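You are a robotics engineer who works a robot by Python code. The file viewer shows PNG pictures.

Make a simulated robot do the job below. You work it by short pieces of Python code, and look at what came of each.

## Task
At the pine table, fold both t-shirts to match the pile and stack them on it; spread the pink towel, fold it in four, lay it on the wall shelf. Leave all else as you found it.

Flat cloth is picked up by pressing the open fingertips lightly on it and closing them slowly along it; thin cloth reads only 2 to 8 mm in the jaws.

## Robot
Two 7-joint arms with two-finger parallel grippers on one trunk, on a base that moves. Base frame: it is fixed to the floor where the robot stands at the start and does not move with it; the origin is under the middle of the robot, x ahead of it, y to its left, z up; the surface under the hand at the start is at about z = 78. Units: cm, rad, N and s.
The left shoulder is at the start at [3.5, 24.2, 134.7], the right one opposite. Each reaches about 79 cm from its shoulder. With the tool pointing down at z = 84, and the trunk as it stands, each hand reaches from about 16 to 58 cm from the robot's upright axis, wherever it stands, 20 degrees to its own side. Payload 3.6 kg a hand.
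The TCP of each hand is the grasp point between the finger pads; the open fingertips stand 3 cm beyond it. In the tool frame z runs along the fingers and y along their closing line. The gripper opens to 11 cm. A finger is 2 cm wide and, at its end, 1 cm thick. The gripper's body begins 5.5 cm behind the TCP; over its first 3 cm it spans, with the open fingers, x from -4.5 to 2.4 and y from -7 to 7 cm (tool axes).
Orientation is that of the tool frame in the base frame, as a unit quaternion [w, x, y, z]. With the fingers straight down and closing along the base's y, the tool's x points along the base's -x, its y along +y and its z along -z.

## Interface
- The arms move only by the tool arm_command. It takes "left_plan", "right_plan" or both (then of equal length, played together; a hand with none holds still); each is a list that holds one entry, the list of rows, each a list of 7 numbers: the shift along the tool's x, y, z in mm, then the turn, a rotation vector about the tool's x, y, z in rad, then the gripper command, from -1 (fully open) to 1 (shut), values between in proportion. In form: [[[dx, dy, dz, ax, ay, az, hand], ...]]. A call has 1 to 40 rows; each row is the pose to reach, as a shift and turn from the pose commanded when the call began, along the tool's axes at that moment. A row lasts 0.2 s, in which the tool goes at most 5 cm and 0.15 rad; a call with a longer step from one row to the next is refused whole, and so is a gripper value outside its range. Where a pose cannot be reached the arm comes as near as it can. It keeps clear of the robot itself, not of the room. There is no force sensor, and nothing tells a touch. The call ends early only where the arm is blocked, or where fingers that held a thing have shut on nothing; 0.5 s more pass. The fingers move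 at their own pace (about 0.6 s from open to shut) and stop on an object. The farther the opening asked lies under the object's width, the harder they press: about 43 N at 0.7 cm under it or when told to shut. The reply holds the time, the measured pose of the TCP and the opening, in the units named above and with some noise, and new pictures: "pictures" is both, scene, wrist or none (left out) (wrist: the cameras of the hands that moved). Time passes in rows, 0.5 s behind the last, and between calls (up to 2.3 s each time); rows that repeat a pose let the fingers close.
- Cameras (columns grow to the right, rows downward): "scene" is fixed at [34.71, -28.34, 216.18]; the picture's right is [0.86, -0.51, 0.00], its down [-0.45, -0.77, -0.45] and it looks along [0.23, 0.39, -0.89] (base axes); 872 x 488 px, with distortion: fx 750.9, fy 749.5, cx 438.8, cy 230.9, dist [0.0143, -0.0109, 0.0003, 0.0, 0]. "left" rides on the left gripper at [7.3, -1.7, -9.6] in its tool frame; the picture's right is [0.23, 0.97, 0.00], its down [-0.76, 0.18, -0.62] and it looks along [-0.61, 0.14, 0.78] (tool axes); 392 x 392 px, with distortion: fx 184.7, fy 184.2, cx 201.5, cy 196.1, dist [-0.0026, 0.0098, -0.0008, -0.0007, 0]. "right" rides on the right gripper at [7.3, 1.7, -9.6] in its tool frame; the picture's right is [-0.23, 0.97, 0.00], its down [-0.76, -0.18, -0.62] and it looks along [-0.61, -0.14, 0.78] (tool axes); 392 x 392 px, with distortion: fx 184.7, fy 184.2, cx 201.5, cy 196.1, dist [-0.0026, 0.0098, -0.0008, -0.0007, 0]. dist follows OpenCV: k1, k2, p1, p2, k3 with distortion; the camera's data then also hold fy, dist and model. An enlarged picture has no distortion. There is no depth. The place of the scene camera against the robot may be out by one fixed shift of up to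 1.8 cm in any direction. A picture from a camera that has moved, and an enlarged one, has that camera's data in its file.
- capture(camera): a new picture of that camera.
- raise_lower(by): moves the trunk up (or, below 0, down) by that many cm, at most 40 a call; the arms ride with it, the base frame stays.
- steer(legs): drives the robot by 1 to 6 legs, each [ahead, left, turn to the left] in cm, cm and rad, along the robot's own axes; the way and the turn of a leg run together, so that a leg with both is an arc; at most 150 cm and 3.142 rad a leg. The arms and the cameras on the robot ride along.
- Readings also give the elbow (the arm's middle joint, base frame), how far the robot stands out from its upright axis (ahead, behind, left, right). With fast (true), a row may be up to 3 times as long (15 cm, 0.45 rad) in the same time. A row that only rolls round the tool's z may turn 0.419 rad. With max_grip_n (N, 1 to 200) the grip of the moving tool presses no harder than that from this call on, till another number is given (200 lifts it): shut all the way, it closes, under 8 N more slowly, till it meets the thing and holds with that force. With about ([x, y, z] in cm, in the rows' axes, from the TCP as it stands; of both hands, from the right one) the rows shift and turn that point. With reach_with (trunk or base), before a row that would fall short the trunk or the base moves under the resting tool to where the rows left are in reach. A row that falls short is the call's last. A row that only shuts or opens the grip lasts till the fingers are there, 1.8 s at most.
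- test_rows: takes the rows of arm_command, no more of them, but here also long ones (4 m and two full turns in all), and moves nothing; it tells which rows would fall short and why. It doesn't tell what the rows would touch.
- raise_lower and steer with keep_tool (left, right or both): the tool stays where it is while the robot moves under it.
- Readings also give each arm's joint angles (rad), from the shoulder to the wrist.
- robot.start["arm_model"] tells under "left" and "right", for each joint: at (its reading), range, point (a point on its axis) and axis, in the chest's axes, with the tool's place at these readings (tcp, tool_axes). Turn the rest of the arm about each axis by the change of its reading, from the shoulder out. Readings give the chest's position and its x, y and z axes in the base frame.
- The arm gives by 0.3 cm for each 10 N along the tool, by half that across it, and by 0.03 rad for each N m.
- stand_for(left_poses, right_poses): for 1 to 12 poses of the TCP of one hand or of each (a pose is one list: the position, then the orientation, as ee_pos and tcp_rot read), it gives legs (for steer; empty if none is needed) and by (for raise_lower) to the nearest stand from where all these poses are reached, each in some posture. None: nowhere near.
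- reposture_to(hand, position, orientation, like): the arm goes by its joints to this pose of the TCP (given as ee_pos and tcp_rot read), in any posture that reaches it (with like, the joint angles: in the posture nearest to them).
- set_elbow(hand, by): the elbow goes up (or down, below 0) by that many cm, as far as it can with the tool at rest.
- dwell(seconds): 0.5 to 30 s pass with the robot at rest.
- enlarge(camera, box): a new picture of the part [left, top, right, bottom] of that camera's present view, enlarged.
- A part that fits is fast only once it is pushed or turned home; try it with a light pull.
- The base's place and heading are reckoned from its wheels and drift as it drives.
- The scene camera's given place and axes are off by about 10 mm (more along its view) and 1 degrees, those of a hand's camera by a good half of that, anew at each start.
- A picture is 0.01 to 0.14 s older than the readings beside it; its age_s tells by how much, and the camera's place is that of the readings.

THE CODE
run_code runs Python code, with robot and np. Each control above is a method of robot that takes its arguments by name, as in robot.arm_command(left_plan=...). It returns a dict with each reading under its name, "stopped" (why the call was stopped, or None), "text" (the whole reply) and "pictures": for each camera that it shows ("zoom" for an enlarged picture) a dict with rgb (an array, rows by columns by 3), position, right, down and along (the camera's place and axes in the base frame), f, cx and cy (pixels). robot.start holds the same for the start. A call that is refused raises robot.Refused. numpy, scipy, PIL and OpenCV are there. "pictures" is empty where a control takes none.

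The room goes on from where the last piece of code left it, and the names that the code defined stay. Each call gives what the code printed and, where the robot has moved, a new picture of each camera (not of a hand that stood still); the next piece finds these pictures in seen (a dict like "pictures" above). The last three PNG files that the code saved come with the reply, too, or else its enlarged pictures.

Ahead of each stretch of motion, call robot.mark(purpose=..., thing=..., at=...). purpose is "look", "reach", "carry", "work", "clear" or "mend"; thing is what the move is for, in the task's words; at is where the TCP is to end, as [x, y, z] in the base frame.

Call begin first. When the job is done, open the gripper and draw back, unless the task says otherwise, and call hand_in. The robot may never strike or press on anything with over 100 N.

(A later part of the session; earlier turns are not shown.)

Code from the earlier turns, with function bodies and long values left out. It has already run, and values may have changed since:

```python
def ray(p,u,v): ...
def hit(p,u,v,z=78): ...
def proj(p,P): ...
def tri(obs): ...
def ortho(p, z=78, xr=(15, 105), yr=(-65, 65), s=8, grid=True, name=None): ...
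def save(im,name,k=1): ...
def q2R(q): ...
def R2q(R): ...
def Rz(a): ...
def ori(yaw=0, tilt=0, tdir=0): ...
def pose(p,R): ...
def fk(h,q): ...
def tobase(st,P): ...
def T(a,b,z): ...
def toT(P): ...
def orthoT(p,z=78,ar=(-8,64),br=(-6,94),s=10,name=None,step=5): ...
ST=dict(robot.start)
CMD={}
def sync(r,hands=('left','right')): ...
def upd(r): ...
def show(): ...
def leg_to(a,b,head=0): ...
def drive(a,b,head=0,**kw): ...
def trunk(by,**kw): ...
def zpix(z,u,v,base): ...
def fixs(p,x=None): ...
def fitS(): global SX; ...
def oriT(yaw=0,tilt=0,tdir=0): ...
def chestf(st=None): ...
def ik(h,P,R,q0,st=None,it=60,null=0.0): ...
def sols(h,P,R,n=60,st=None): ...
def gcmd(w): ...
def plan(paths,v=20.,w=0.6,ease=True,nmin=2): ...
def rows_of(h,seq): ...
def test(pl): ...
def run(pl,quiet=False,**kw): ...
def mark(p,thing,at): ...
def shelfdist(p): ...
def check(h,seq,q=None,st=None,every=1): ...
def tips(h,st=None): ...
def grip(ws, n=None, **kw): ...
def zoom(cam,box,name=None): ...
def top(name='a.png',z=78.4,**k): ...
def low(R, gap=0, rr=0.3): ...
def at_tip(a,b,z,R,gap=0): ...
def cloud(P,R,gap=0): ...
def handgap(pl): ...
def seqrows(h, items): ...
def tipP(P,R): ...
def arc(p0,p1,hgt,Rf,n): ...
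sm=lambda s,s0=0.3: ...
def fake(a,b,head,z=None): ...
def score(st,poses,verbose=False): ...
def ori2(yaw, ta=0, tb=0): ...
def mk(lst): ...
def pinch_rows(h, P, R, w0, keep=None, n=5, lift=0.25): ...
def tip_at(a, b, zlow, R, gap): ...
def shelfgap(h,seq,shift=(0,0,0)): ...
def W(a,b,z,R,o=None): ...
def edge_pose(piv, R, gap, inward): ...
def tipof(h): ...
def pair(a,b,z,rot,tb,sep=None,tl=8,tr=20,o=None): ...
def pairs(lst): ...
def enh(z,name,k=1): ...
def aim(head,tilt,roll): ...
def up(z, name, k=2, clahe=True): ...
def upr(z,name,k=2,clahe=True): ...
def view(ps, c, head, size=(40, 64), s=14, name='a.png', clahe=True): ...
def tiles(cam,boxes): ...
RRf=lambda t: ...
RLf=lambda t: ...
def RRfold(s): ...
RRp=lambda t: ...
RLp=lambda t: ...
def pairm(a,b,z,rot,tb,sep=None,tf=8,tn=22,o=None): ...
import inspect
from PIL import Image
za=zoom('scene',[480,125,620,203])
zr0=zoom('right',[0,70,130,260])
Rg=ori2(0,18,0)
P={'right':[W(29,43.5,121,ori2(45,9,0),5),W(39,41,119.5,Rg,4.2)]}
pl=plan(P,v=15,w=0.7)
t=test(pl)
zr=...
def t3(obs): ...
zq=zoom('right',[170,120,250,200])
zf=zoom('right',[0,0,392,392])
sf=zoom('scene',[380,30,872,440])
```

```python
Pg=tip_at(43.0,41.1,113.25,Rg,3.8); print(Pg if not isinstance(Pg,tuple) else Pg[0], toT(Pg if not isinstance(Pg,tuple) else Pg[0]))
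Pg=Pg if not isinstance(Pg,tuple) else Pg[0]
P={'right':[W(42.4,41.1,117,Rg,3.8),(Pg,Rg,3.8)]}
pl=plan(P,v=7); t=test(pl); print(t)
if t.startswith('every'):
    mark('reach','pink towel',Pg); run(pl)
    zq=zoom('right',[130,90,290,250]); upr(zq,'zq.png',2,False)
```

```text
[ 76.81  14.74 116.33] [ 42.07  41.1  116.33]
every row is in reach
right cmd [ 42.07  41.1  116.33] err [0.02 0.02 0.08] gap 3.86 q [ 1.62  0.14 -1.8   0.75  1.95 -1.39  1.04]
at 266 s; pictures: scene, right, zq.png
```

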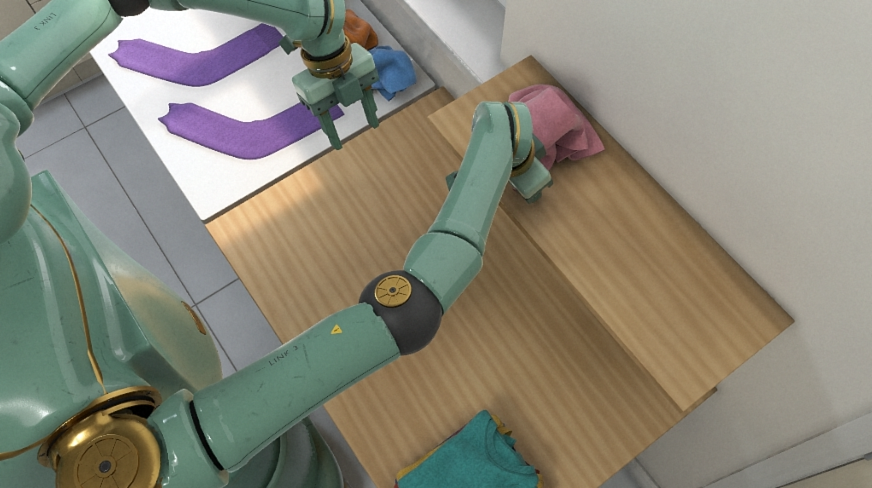

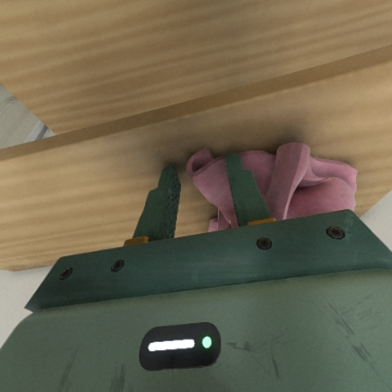

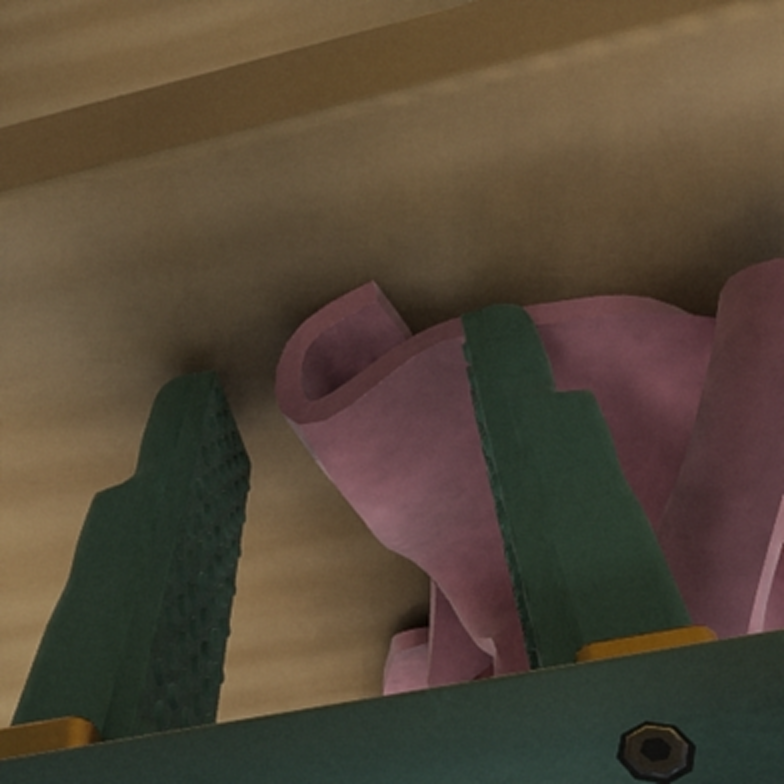

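```python
mark('work','pink towel',Pg)
r=grip({'right':0},n=6)
print(ST['right_finger_gap'],ST['stopped'])
zq=zoom('right',[130,90,290,250]); upr(zq,'zq.png',2,False)
```

```text
right cmd [ 42.07  41.1  116.33] err [-0.06  0.08  0.31] gap 0.7 q [ 1.62  0.15 -1.79  0.76  1.95 -1.39  1.05]
0.7 None
at 278 s; pictures: scene, right, zq.png
```

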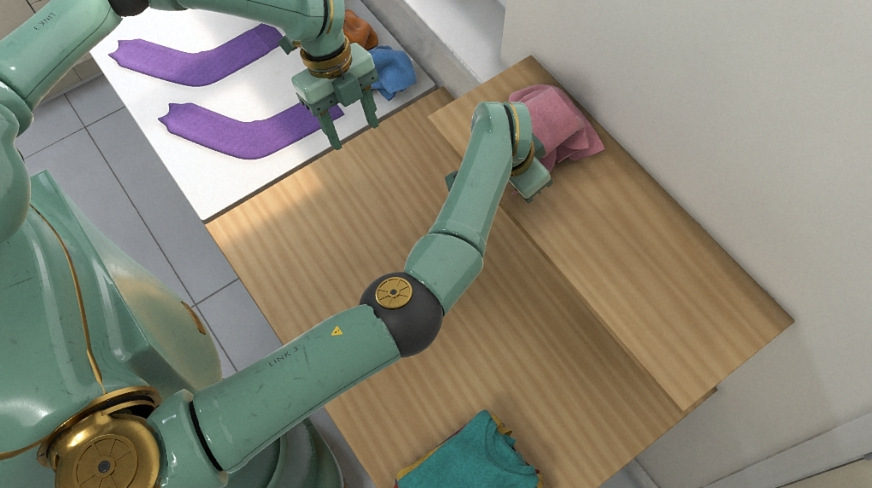

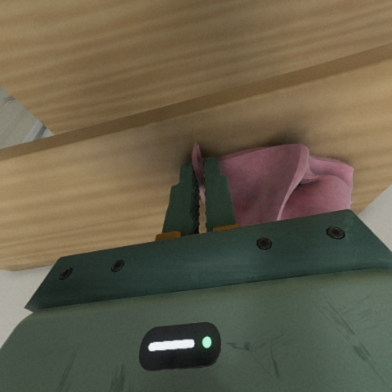

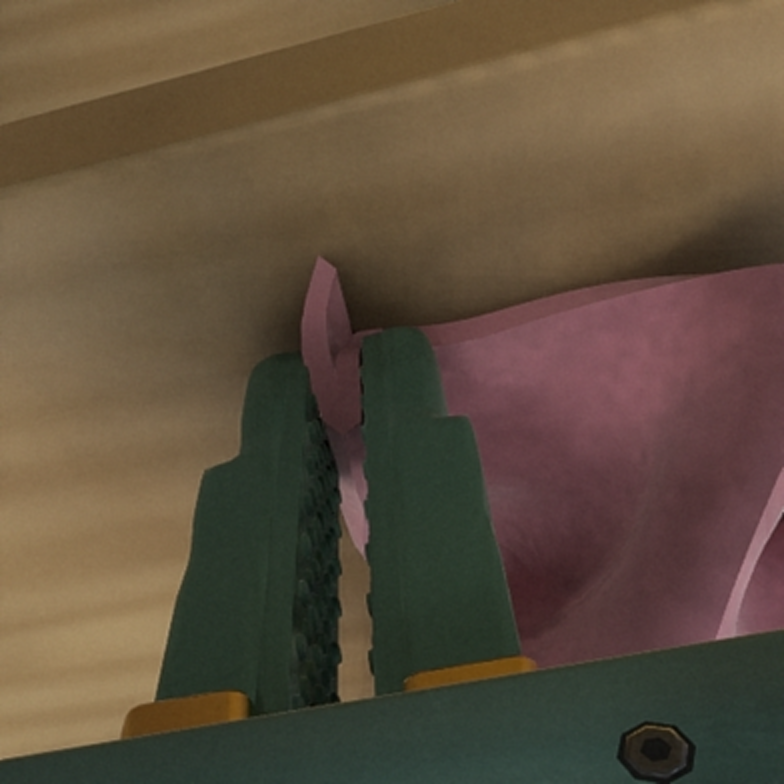

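```python
P={'right':[W(42,41.5,119,Rg),W(37,42.5,131,ori2(25,25,5)),W(27,43.5,138,ori2(60,22,15)),W(15,44,138,ori2(90,12,22))],
   'left':[W(23,65,119,ori2(-90,1,-25),5.6),W(20,69,117,ori2(-90,2,-35),5.6),W(16,73,114,ori2(-90,4,-45),5.6),W(14,75,112,ori2(-90,5,-52),5.6)]}
pl=plan(P,v=13,w=0.6); t=test(pl); print(t,handgap(pl),len(pl['right']))
print(check('right',pl['right'],every=5)); print(check('left',pl['left'],every=5))
```

```text
every row is in reach 13.2 19
r [ 41.97  41.17 117.2 ] err 0.0 [ 1.6   0.15 -1.7   0.76  1.89 -1.45  1.07] marg 0.55 elb [ 10.88  27.12 137.6 ] shelf 21.9
r [ 38.72  41.92 128.61] err 0.0 [ 1.77  0.3  -1.61  1.11  1.95 -1.64  1.1 ] marg 0.71 elb [  9.83  22.37 143.25] shelf 33.4
r [ 31.23  42.54 138.34] err 0.0 [ 1.91  0.48 -1.47  1.48  2.1  -1.77  0.86] marg 0.76 elb [  7.17  16.93 147.14] shelf 44.1
r [ 19.84  42.9  140.71] err 0.0 [ 1.93  0.67 -1.33  1.85  2.34 -1.82  0.55] marg 0.52 elb [  4.32  11.79 147.2 ] shelf 47.9
[ 1.93  0.67 -1.33  1.85  2.34 -1.82  0.55]
l [ 25.    62.89 121.84] err 0.0 [ 1.51  0.57 -1.39  1.58  2.19 -1.7  -0.04] marg 0.67 elb [  6.93  91.59 136.09] shelf 30.6
l [ 21.26  68.85 120.79] err 0.0 [ 1.33  0.86 -1.25  1.82  2.19 -1.54 -0.22] marg 0.67 elb [  0.91  99.12 133.05] shelf 34.1
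l [ 17.73  73.12 117.77] err 0.0 [ 1.08  1.09 -1.12  1.94  2.21 -1.32 -0.49] marg 0.57 elb [ -5.71 103.58 130.85] shelf 37.4
l [ 14.48  76.54 114.77] err 0.0 [ 0.81  1.26 -1.    1.97  2.33 -1.12 -0.85] marg 0.54 elb [-11.42 106.03 130.63] shelf 41.3
[ 0.81  1.26 -1.    1.97  2.33 -1.12 -0.85]
at 278 s; pictures: scene
```

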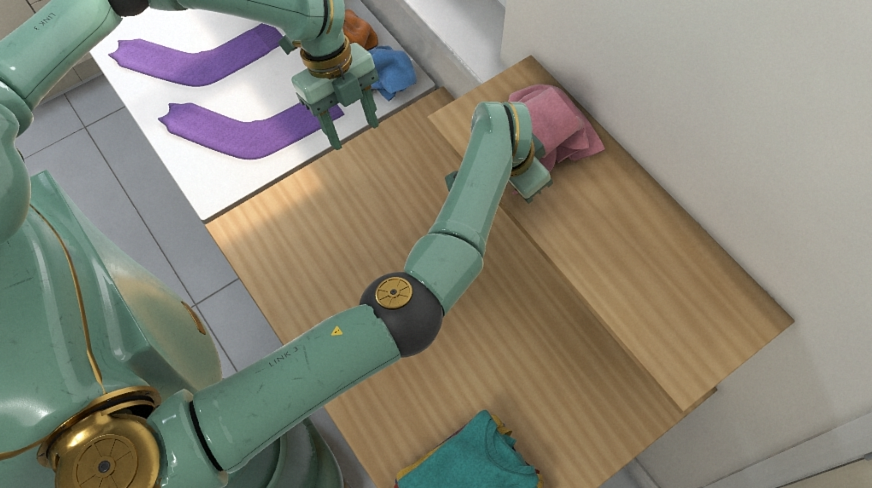

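```python
P={'right':[W(42,41.5,119,Rg),W(37.5,42.5,131,ori2(25,28,3)),W(30,44,138,ori2(55,35,5)),W(21,45,137,ori2(80,40,6))],
   'left':[W(24,65,119,ori2(-90,1,-25),5.6),W(22,69,117,ori2(-90,2,-35),5.6),W(20,73,114,ori2(-90,4,-45),5.6),W(19,75,112,ori2(-90,5,-52),5.6)]}
pl=plan(P,v=12,w=0.6); t=test(pl); print(t,handgap(pl),len(pl['right']),shelfgap('left',pl['left']))
check('right',pl['right'],every=4); check('left',pl['left'],every=6)
if t.startswith('every') and shelfgap('left',pl['left'])>3:
    mark('carry','pink towel',P['right'][-1][0]); run(pl)
    robot.dwell(seconds=1.0)
    zl=zoom('left',[0,0,392,392]); upr(zl,'zl.png',2,False)
    zr=zoom('right',[0,0,392,392]); upr(zr,'zr.png',2,False)
    zs=zoom('scene',[250,100,600,330],'zs.png')
```

```text
every row is in reach 13.1 18 10.4
r [ 41.97  41.16 117.16] err 0.0 [ 1.6   0.15 -1.7   0.76  1.89 -1.45  1.07] marg 0.55 elb [ 10.88  27.12 137.58] shelf 21.8
r [ 39.9   41.74 125.79] err 0.0 [ 1.73  0.26 -1.62  1.02  1.91 -1.61  1.14] marg 0.66 elb [ 10.29  23.73 141.81] shelf 30.4
r [ 35.73  42.43 134.17] err 0.0 [ 1.85  0.4  -1.55  1.35  1.91 -1.7   1.04] marg 0.80 elb [  8.59  19.55 145.6 ] shelf 39.1
r [ 28.58  43.75 140.43] err 0.0 [ 1.98  0.49 -1.5   1.69  1.96 -1.81  0.86] marg 0.83 elb [  6.36  16.71 149.06] shelf 47.0
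r [ 19.97  44.68 139.57] err 0.0 [ 2.06  0.56 -1.51  2.07  1.96 -1.86  0.8 ] marg 0.44 elb [  4.63  14.64 150.58] shelf 50.1
l [ 25.19  62.85 121.84] err 0.0 [ 1.51  0.56 -1.39  1.57  2.19 -1.7  -0.05] marg 0.67 elb [  7.    91.45 136.1 ] shelf 30.5
l [ 22.54  69.38 120.4 ] err 0.0 [ 1.31  0.85 -1.22  1.76  2.2  -1.53 -0.29] marg 0.66 elb [  0.98  98.92 132.5 ] shelf 33.6
l [ 19.84  75.01 116.21] err 0.0 [ 0.99  1.08 -1.04  1.81  2.28 -1.3  -0.67] marg 0.58 elb [ -6.18 103.41 129.41] shelf 37.3
right cmd [ 19.07  44.76 139.29] err [-0.08  0.01  0.04] gap 0.43 q [ 2.21  0.56 -1.67  2.12  1.95 -1.7   0.76]
left cmd [ 18.74  77.36 113.84] err [-0.06  0.    0.02] gap 5.66 q [ 0.89  1.16 -1.06  1.77  2.43 -1.16 -0.96]
at 284 s; pictures: scene, right, left, zl.png, zr.png, zs.png
```

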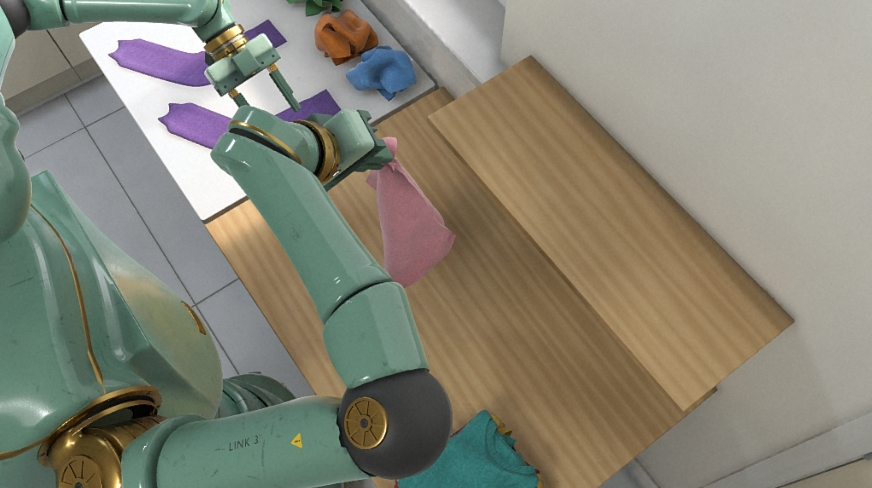

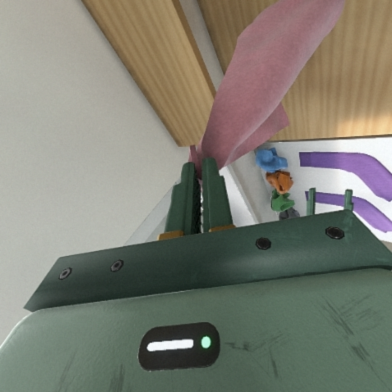

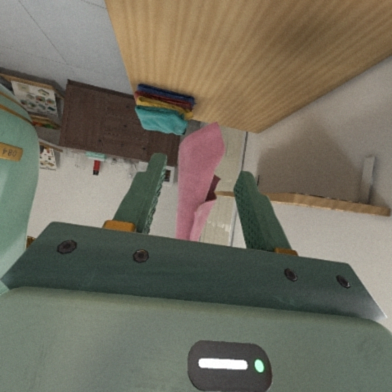

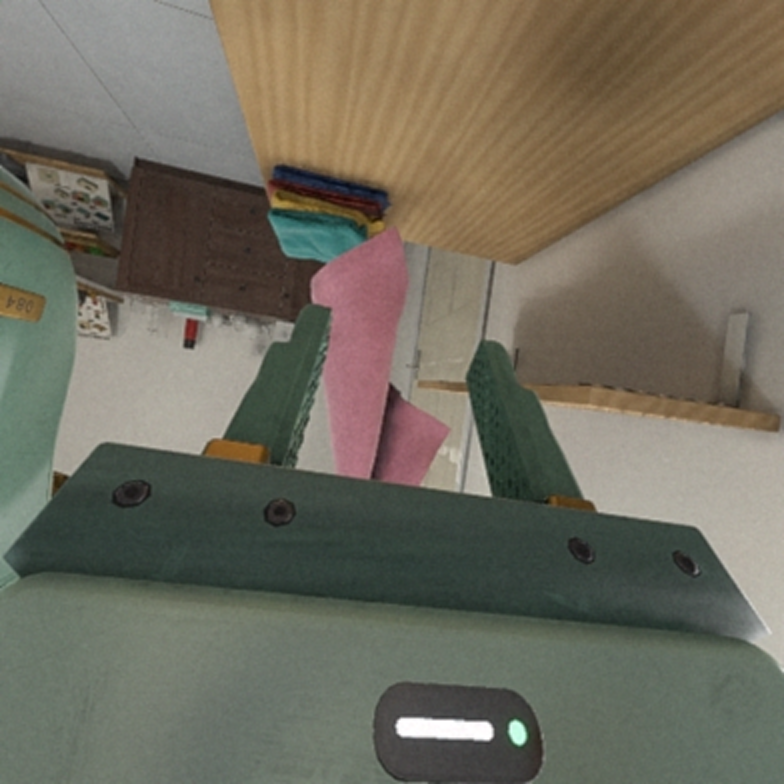

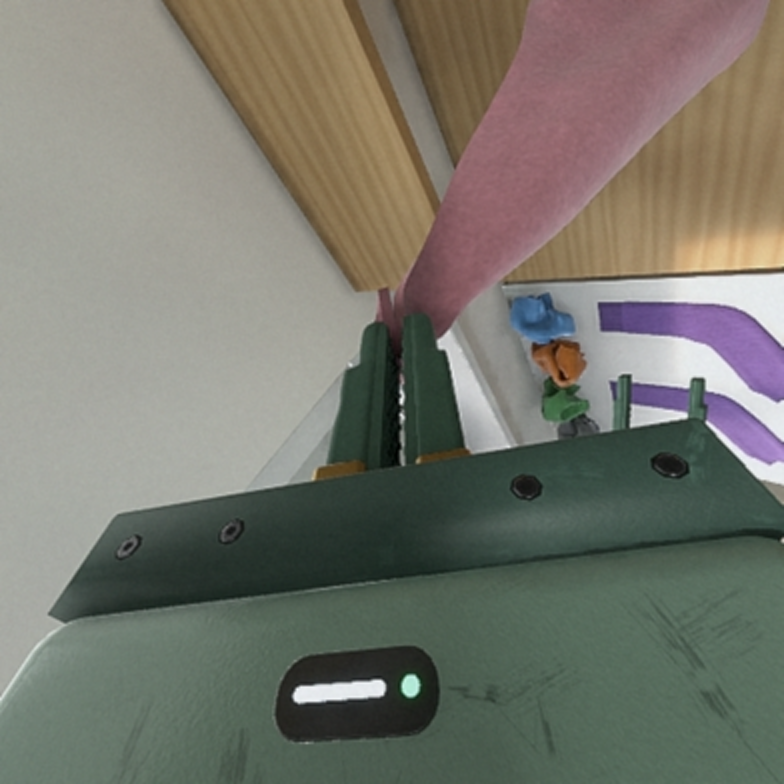

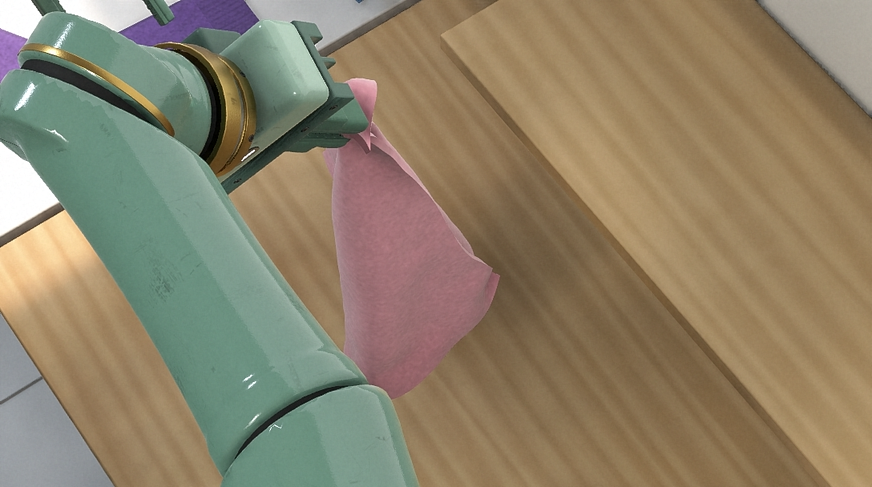

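```python
zl=zoom('left',[120,100,280,260]); upr(zl,'zl.png',2,True)
zr=zoom('right',[150,0,392,242]); upr(zr,'zr.png',2,True)
zs=zoom('scene',[290,120,570,300]); upr(zs,'zs.png',2,True)
```

```text
at 288 s; pictures: zl.png, zr.png, zs.png
```

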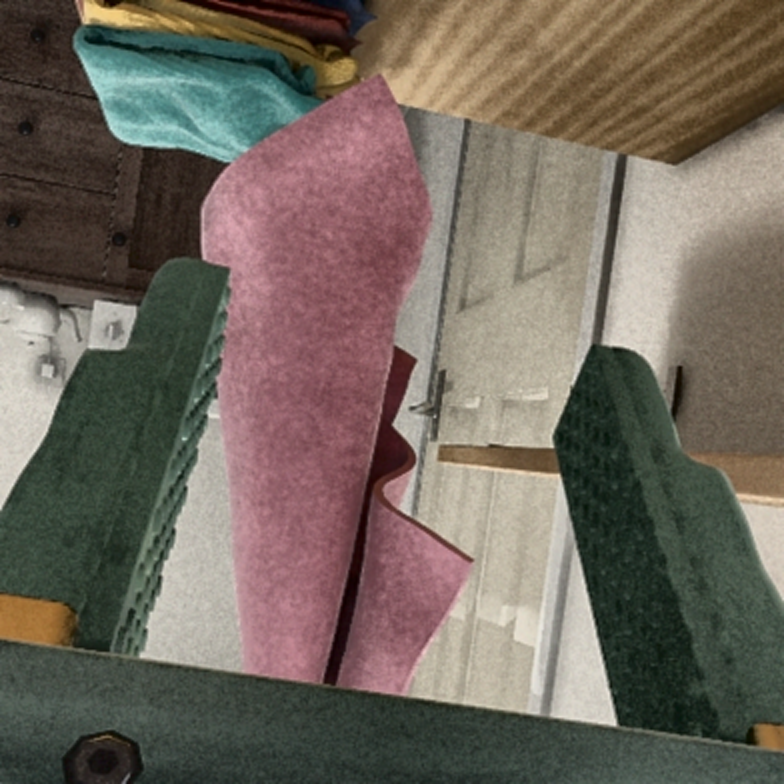

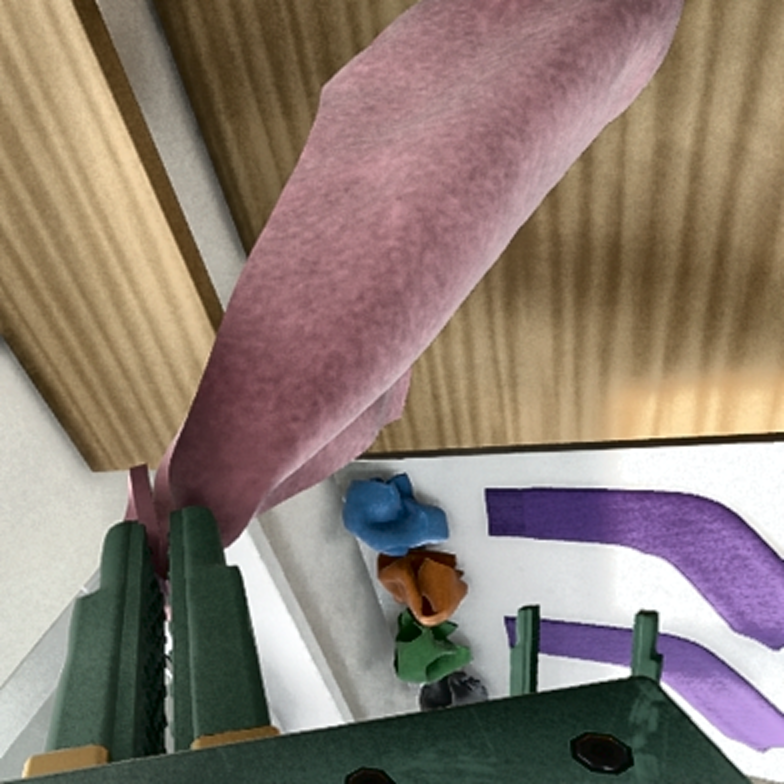

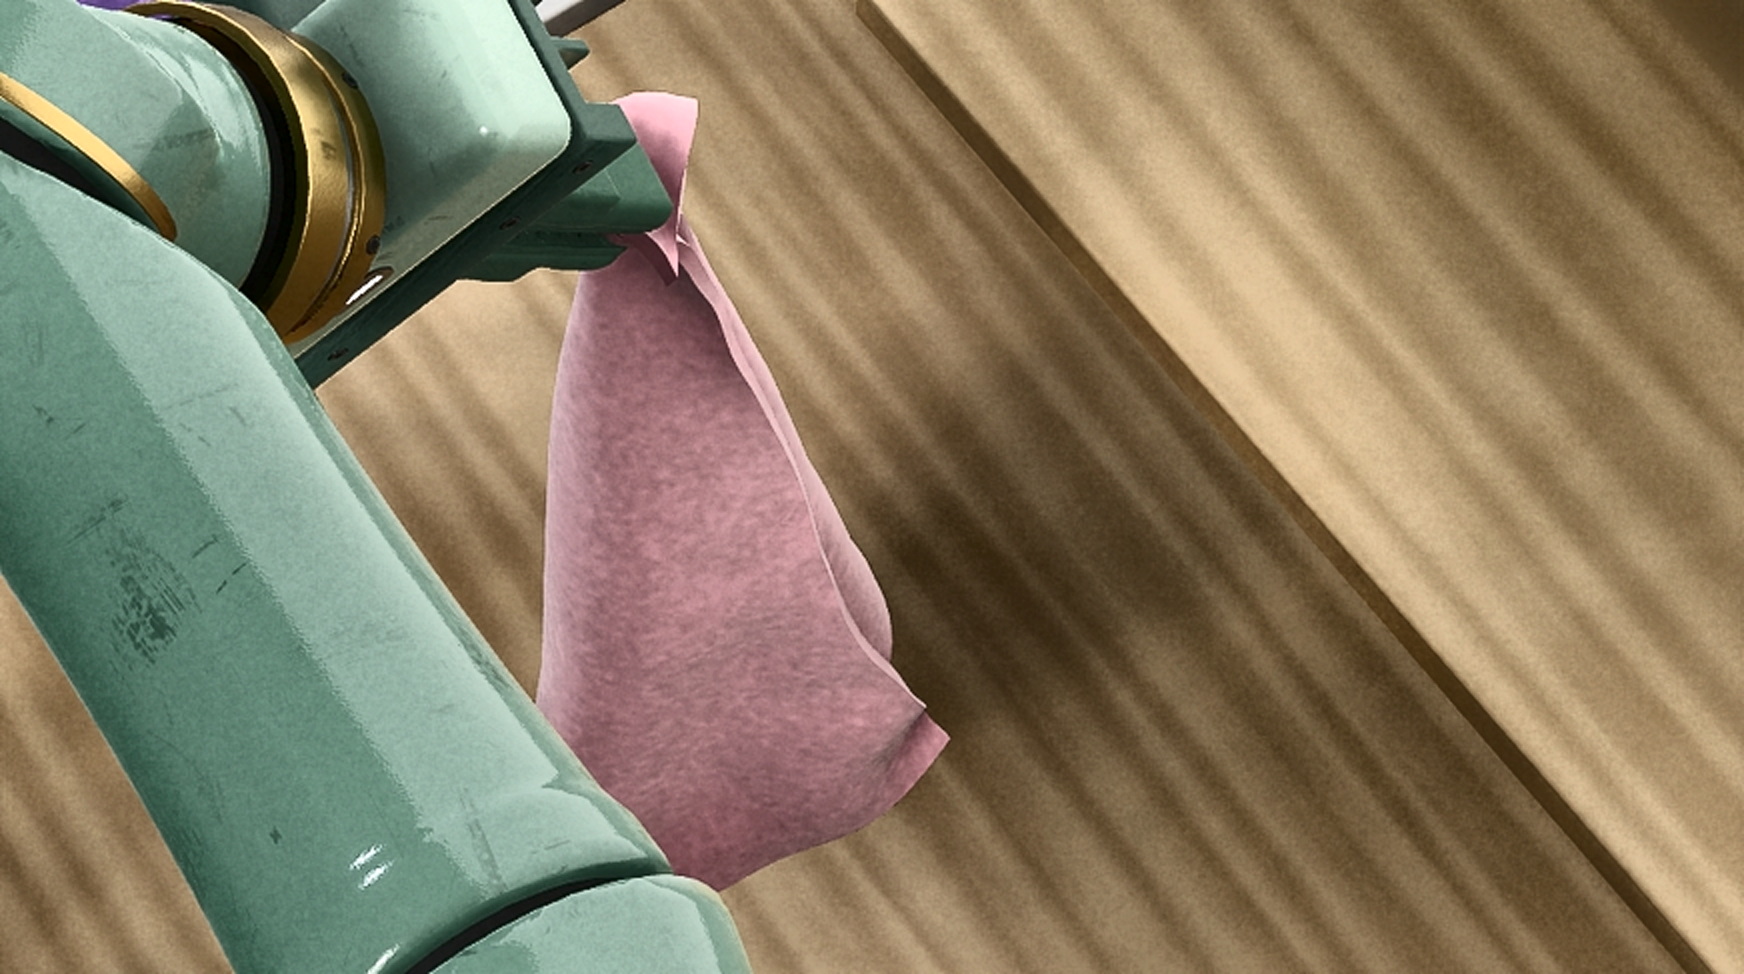

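```python
def tT(obs):
    p,e=tri(obs); q=toT(p); return q.round(1),np.round(e,2),round(float(np.linalg.norm(p-tipof('right'))),1)
print('tip',toT(tipof('right')))
L={'c1':(473,561),'low':(382,73),'c2':(430,215),'dark':(416,358),'knee':(205,210)}
S={'s1':(925,708),'s2':(948,737),'s3':(890,630),'s4':(880,815)}
for k,v in L.items():
    for k2,v2 in S.items():
        r_=tT([(zl,v[0]/2,v[1]/2),(zs,v2[0]/2,v2[1]/2)])
        if r_[1][0]<1.2: print(k,k2,r_)
print('c1-right',tT([(zl,473/2,561/2),(zr,161,45)]),tT([(zs,925/2,708/2),(zr,161,45)]))
for k,v in L.items():
    for v2 in [(403,415),(410,368),(262,512),(355,460)]:
        r_=tT([(zl,v[0]/2,v[1]/2),(zr,v2[0]/2,v2[1]/2)])
        if r_[1][0]<1.0: print(k,v2,r_)
```

```text
tip [ 21.  45. 137.]
c2 s4 (array([ 26.1,  42.1, 100.3]), array([0.23, 0.23]), 37.1)
dark s1 (array([ 26.8,  41.3, 108. ]), array([0.11, 0.11]), 29.8)
dark s2 (array([ 27. ,  40.3, 107.8]), array([0.02, 0.02]), 30.2)
dark s3 (array([ 26.8,  43.6, 108.4]), array([0.63, 0.63]), 29.2)
c1-right (array([ 28.6,  41.8, 117.1]), array([2.87, 2.87]), 21.6) (array([ 26.2,  40.2, 113.8]), array([1.26, 1.26]), 24.2)
c1 (403, 415) (array([ 26.3,  55.5, 116.8]), array([0.68, 0.68]), 23.4)
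c1 (355, 460) (array([ 27.4,  56.2, 117.8]), array([0.94, 0.94]), 23.2)
at 288 s; pictures: none, as the robot has not moved
```

```python
print(tT([(zl,473/2,561/2),(zs,697/2,100/2)]))
print(tT([(zl,473/2,561/2),(zs,697/2,100/2),(zr,403/2,415/2)]))
zl2=zoom('left',[170,170,250,250]); upr(zl2,'zl.png',2,True)
zs2=zoom('scene',[350,115,490,193]); upr(zs2,'zs.png',2,True)
zr2=zoom('right',[200,70,300,170]); upr(zr2,'zr.png',2,True)
print(toT(np.array(zl['position'])),toT(np.array(zr['position'])))
```

```text
(array([ 28.4,  55.9, 118. ]), array([1.72, 1.72]), 23.1)
(array([ 27.6,  55.9, 117.2]), array([0.8 , 2.72, 2.01]), 23.5)
[ 16.21  89.23 113.92] [ 10.59  37.46 144.08]
at 292 s; pictures: zl.png, zs.png, zr.png
```

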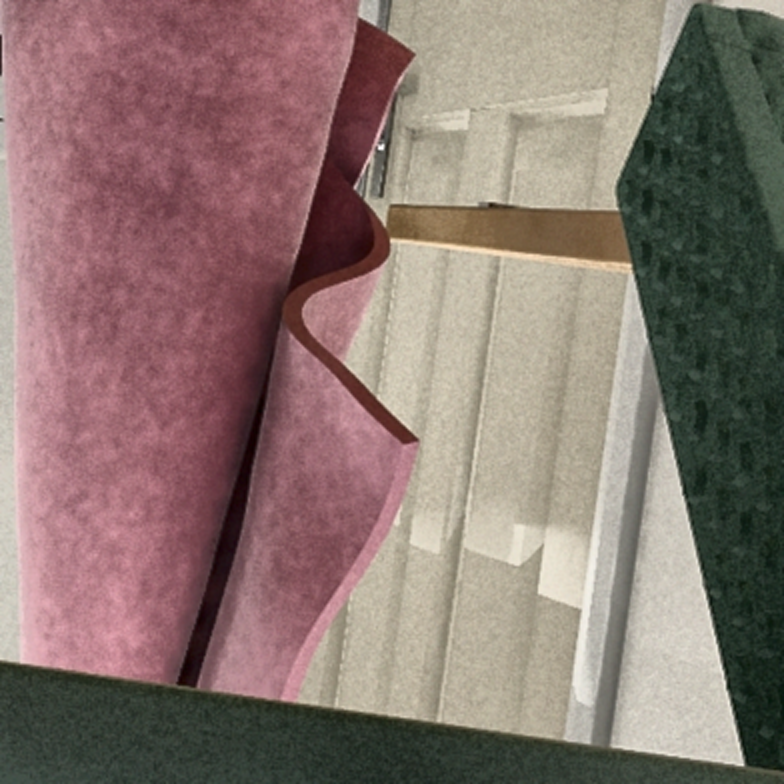

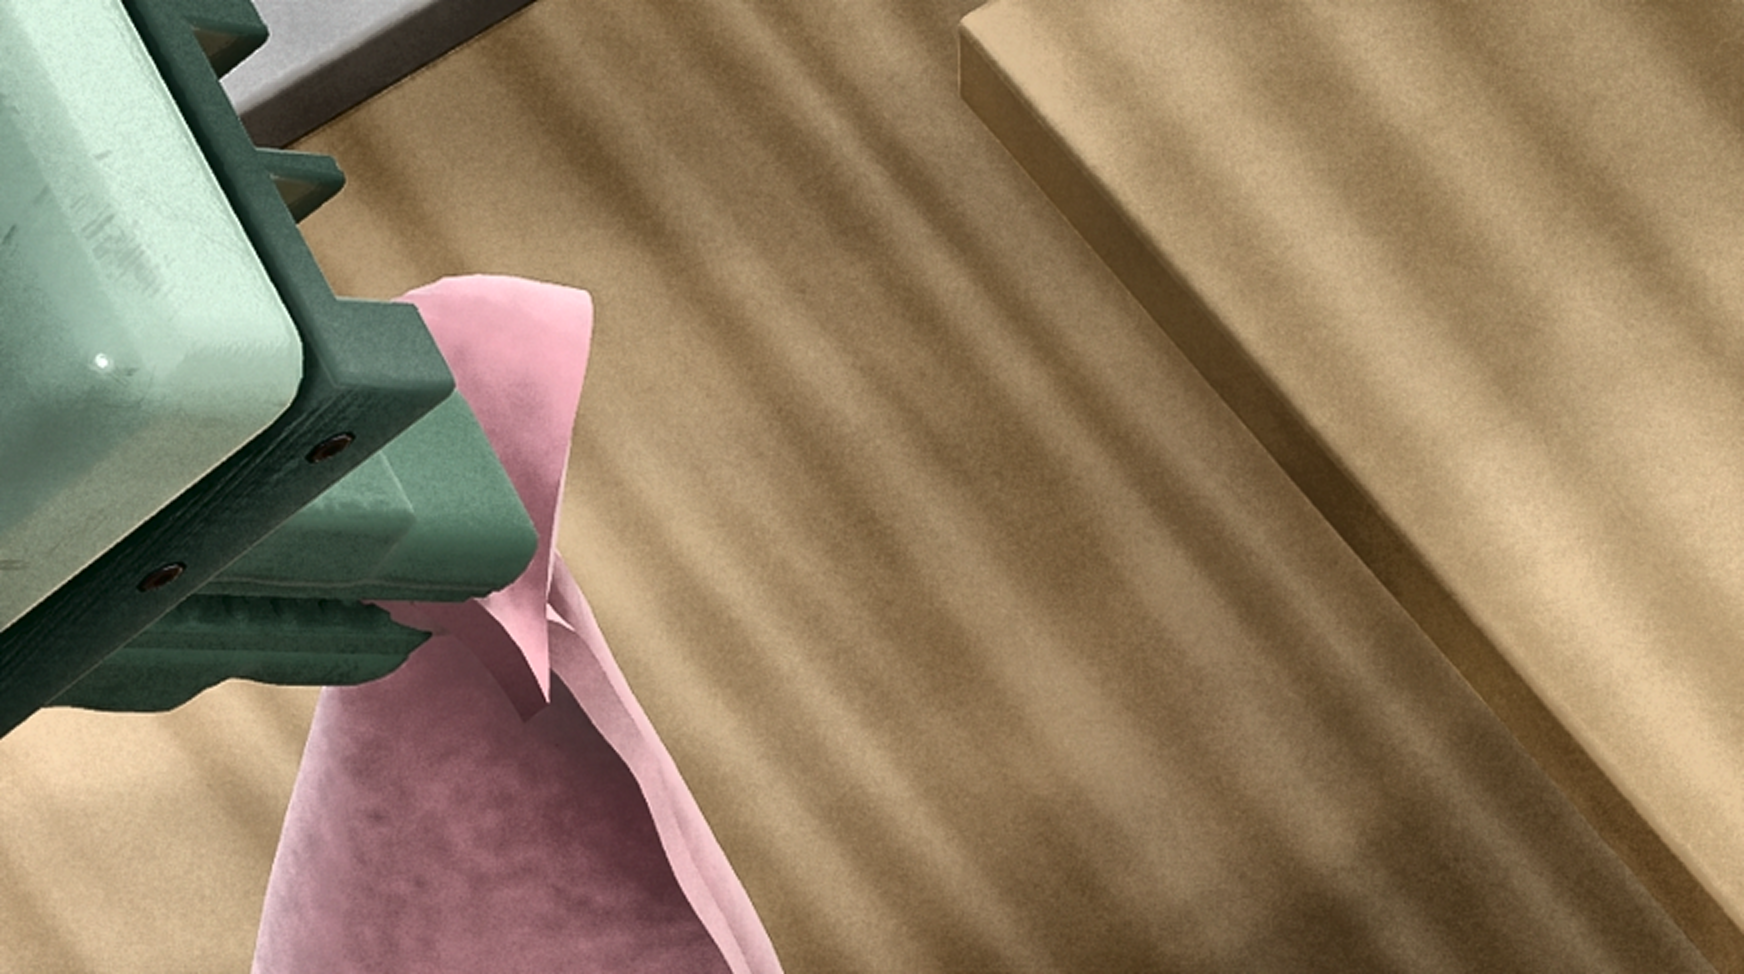

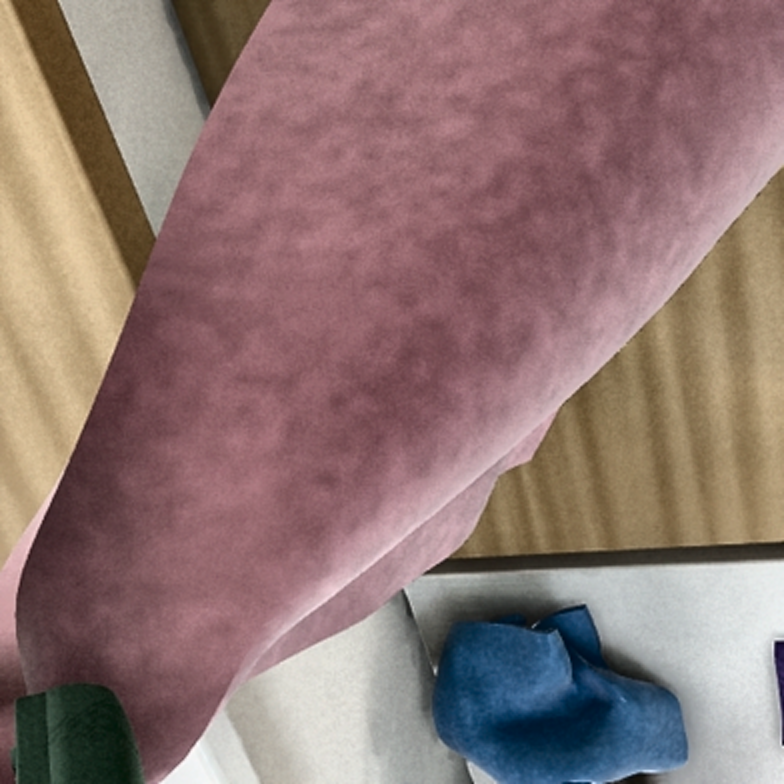

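```python
import cv2
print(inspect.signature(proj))
zl=zoom('left',[120,100,280,260]); zs=zoom('scene',[290,120,570,300]); zr=zoom('right',[150,0,392,242])
def ray(p,u,v):
    d=np.array(p['along'])+np.array(p['right'])*(u-p['cx'])/p['f']+np.array(p['down'])*(v-p['cy'])/p['f']
    return np.array(p['position']),d/np.linalg.norm(d)
def pj(p,X):
    d=X-np.array(p['position']); zz=d@np.array(p['along'])
    return p['cx']+p['f']*(d@np.array(p['right']))/zz, p['cy']+p['f']*(d@np.array(p['down']))/zz
def epi(src,pts,dst,name,bs=range(34,62,2),k=2):
    im=cv2.resize(dst['rgb'],None,fx=k,fy=k,interpolation=cv2.INTER_CUBIC).copy()
    cols=[(255,0,0),(0,0,255),(0,160,0),(255,255,0),(0,255,255),(255,255,255)]
    for (nm,(u,v)),c in zip(pts.items(),cols):
        o,d=ray(src,u/2,v/2); ob=toT(o)[1]; db=toT(o+d)[1]-ob
        for b in bs:
            X=o+d*(b-ob)/db; x,y=pj(dst,X)
            cv2.circle(im,(int(x*k),int(y*k)),3,c,-1)
            if b%4==0: cv2.putText(im,str(b),(int(x*k)+5,int(y*k)),0,0.5,c,1)
        print(nm,[toT(o+d*(b-ob)/db).round(1) for b in (40,46,52)])
    Image.fromarray(im).save(name)
L={'c1':(473,561),'low':(382,73),'c2':(430,215),'dark':(416,358),'S':(412,462),'knee':(205,210)}
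upr(zl,'zl.png',2,True)
epi(zl,L,zs,'e1.png'); epi(zl,L,zr,'e2.png')
```

```text
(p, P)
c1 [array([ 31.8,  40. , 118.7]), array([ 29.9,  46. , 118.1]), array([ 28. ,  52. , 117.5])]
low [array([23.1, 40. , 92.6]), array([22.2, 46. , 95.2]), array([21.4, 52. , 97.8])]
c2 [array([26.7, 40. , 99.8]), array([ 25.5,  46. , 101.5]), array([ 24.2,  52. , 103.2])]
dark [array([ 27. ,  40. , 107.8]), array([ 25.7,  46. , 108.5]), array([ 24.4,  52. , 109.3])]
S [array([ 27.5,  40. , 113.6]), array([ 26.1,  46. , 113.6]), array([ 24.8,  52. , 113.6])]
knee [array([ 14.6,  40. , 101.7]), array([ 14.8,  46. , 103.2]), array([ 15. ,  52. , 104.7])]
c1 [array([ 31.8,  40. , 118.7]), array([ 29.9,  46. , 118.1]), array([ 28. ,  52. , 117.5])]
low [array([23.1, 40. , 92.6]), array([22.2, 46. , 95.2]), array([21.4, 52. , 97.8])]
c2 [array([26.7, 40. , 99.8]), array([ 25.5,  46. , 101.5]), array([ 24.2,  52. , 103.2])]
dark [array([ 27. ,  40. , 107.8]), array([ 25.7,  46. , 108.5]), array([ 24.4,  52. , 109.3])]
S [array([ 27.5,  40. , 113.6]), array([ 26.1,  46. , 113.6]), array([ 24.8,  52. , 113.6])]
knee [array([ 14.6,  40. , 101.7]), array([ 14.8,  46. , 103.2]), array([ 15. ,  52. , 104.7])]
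at 294 s; pictures: zl.png, e1.png, e2.png
```

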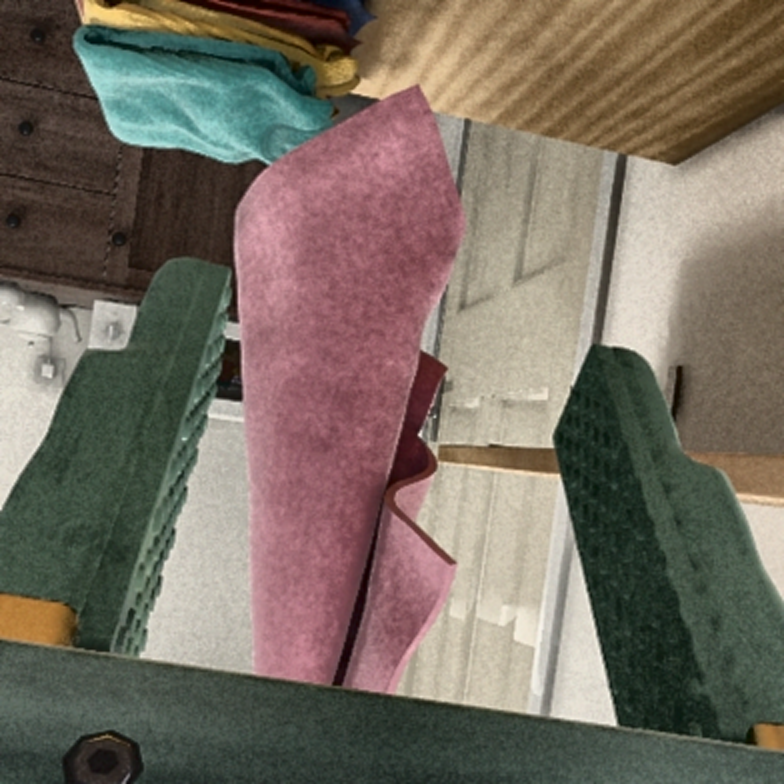

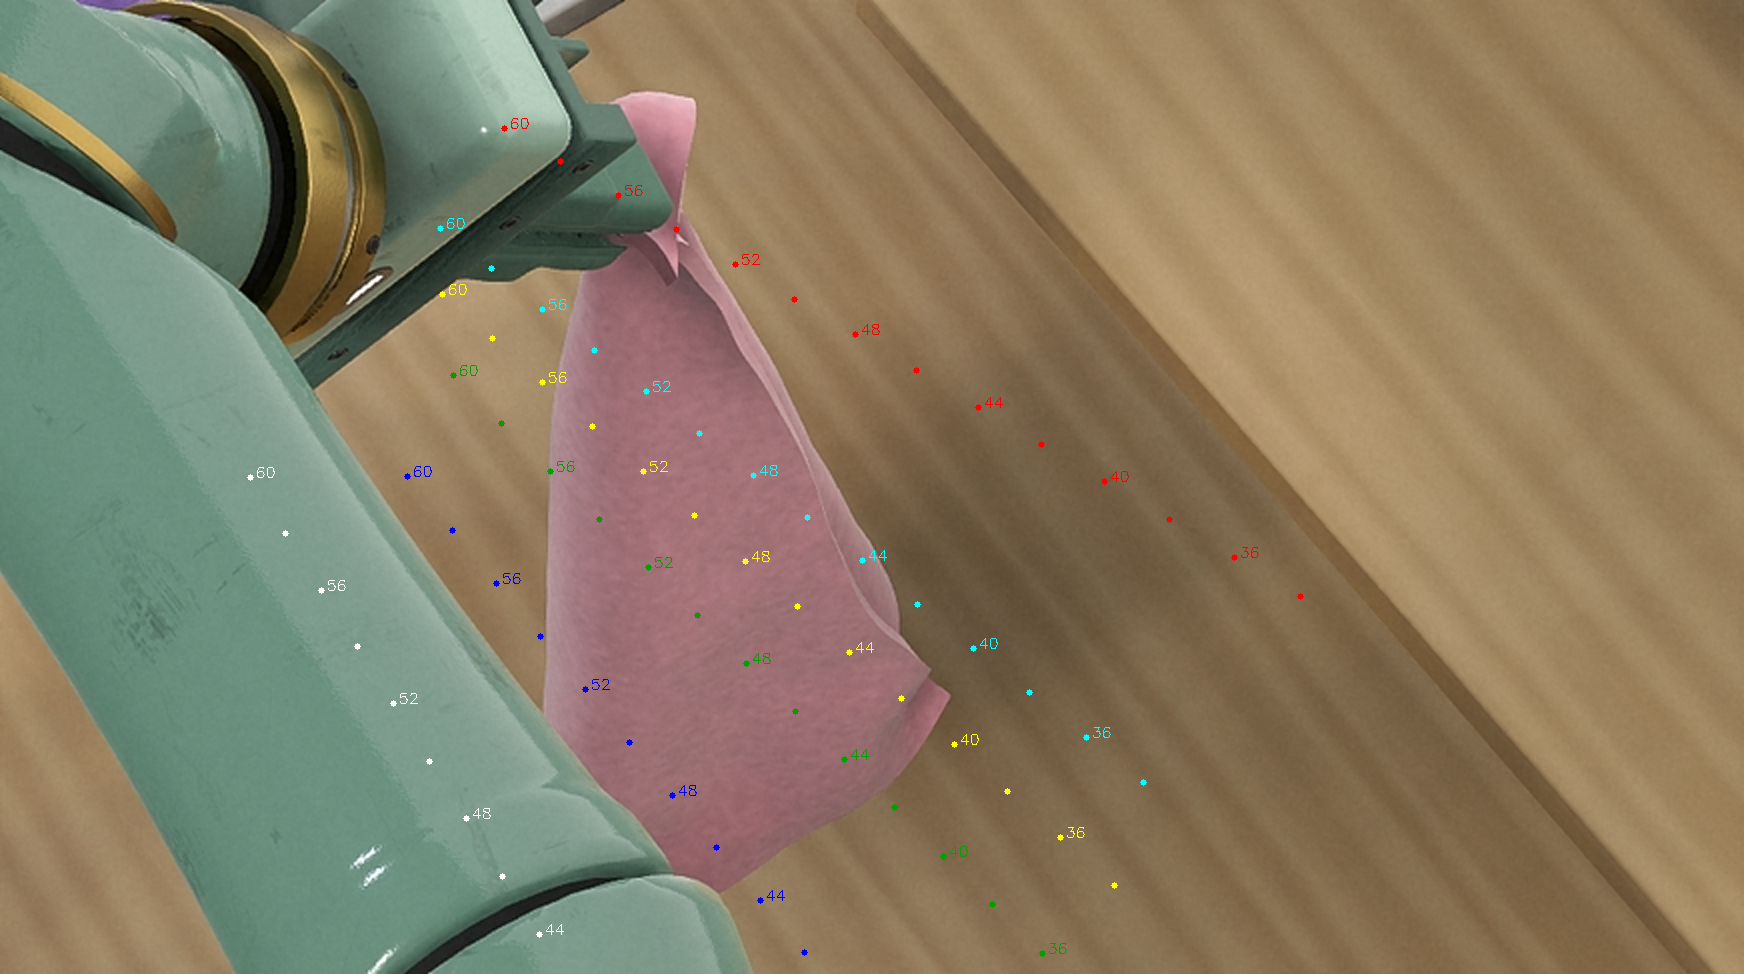

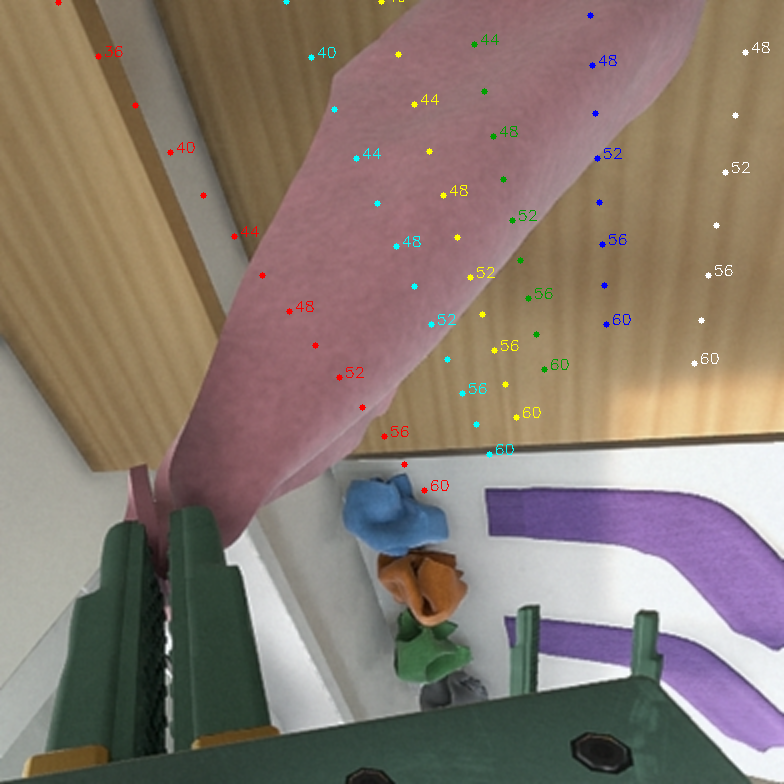

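```python
from scipy.spatial.transform import Rotation as Rot
Rz=lambda d: Rot.from_euler('z',d,degrees=True).as_matrix()
R0=CMD['right'][1]
Rh=Rz(35)@R0
RL=ori2(-90,0,-65)
P={'right':[W(18,43.5,137,Rz(17)@R0),W(15,42,137,Rh)],
   'left':[W(16.5,70,116.5,ori2(-90,3,-58),6),W(14,63,121,RL,6.5)]}
pl=plan(P,v=6,w=0.3); t=test(pl); print(t,handgap(pl),len(pl['right']),shelfgap('left',pl['left']))
check('right',pl['right'],every=4); check('left',pl['left'],every=6)
if t.startswith('every') and shelfgap('left',pl['left'])>3:
    mark('reach','pink towel',P['left'][-1][0]); run(pl)
    zl=zoom('left',[100,70,320,290]); upr(zl,'zl.png',2,False)
    zr=zoom('right',[150,0,392,242]); upr(zr,'zr.png',2,False)
    zs=zoom('scene',[230,100,510,280],'zs.png')
```

```text
every row is in reach 24.8 15 19.6
r [ 18.89  44.63 139.29] err 0.0 [ 2.18  0.58 -1.63  2.12  1.95 -1.71  0.74] marg 0.39 elb [  2.94  14.19 153.13] shelf 51.2
r [ 17.04  43.3  139.29] err 0.0 [ 2.11  0.71 -1.53  2.22  1.94 -1.66  0.52] marg 0.29 elb [  1.99  10.74 150.66] shelf 51.9
r [ 15.36  42.06 139.29] err 0.0 [ 2.04  0.83 -1.44  2.28  1.97 -1.59  0.27] marg 0.23 elb [  0.66   7.85 148.29] shelf 51.3
r [ 13.91  40.97 139.29] err 0.0 [ 1.97  0.92 -1.36  2.31  2.04 -1.52  0.02] marg 0.20 elb [ -0.8    5.66 146.31] shelf 51.0
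l [ 18.59  77.09 114.11] err 0.0 [ 0.83  1.15 -0.99  1.78  2.42 -1.19 -0.94] marg 0.44 elb [ -8.99 104.53 128.72] shelf 39.5
l [ 16.29  72.41 118.18] err 0.0 [ 0.8   1.13 -0.91  1.93  2.42 -1.15 -0.82] marg 0.44 elb [ -8.93 104.34 128.25] shelf 38.6
l [ 14.32  66.82 121.7 ] err 0.0 [ 0.79  1.04 -0.85  2.04  2.38 -1.1  -0.68] marg 0.47 elb [ -7.35 102.96 126.64] shelf 37.0
right cmd [ 13.56  40.7  139.29] err [-0.08  0.04  0.  ] gap 0.43 q [ 2.01  0.95 -1.39  2.32  2.05 -1.46 -0.06]
left cmd [ 14.    65.72 122.27] err [-0.05  0.04  0.01] gap 6.58 q [ 0.95  1.08 -1.05  2.06  2.42 -0.98 -0.75]
at 299 s; pictures: scene, right, left, zl.png, zr.png, zs.png
```

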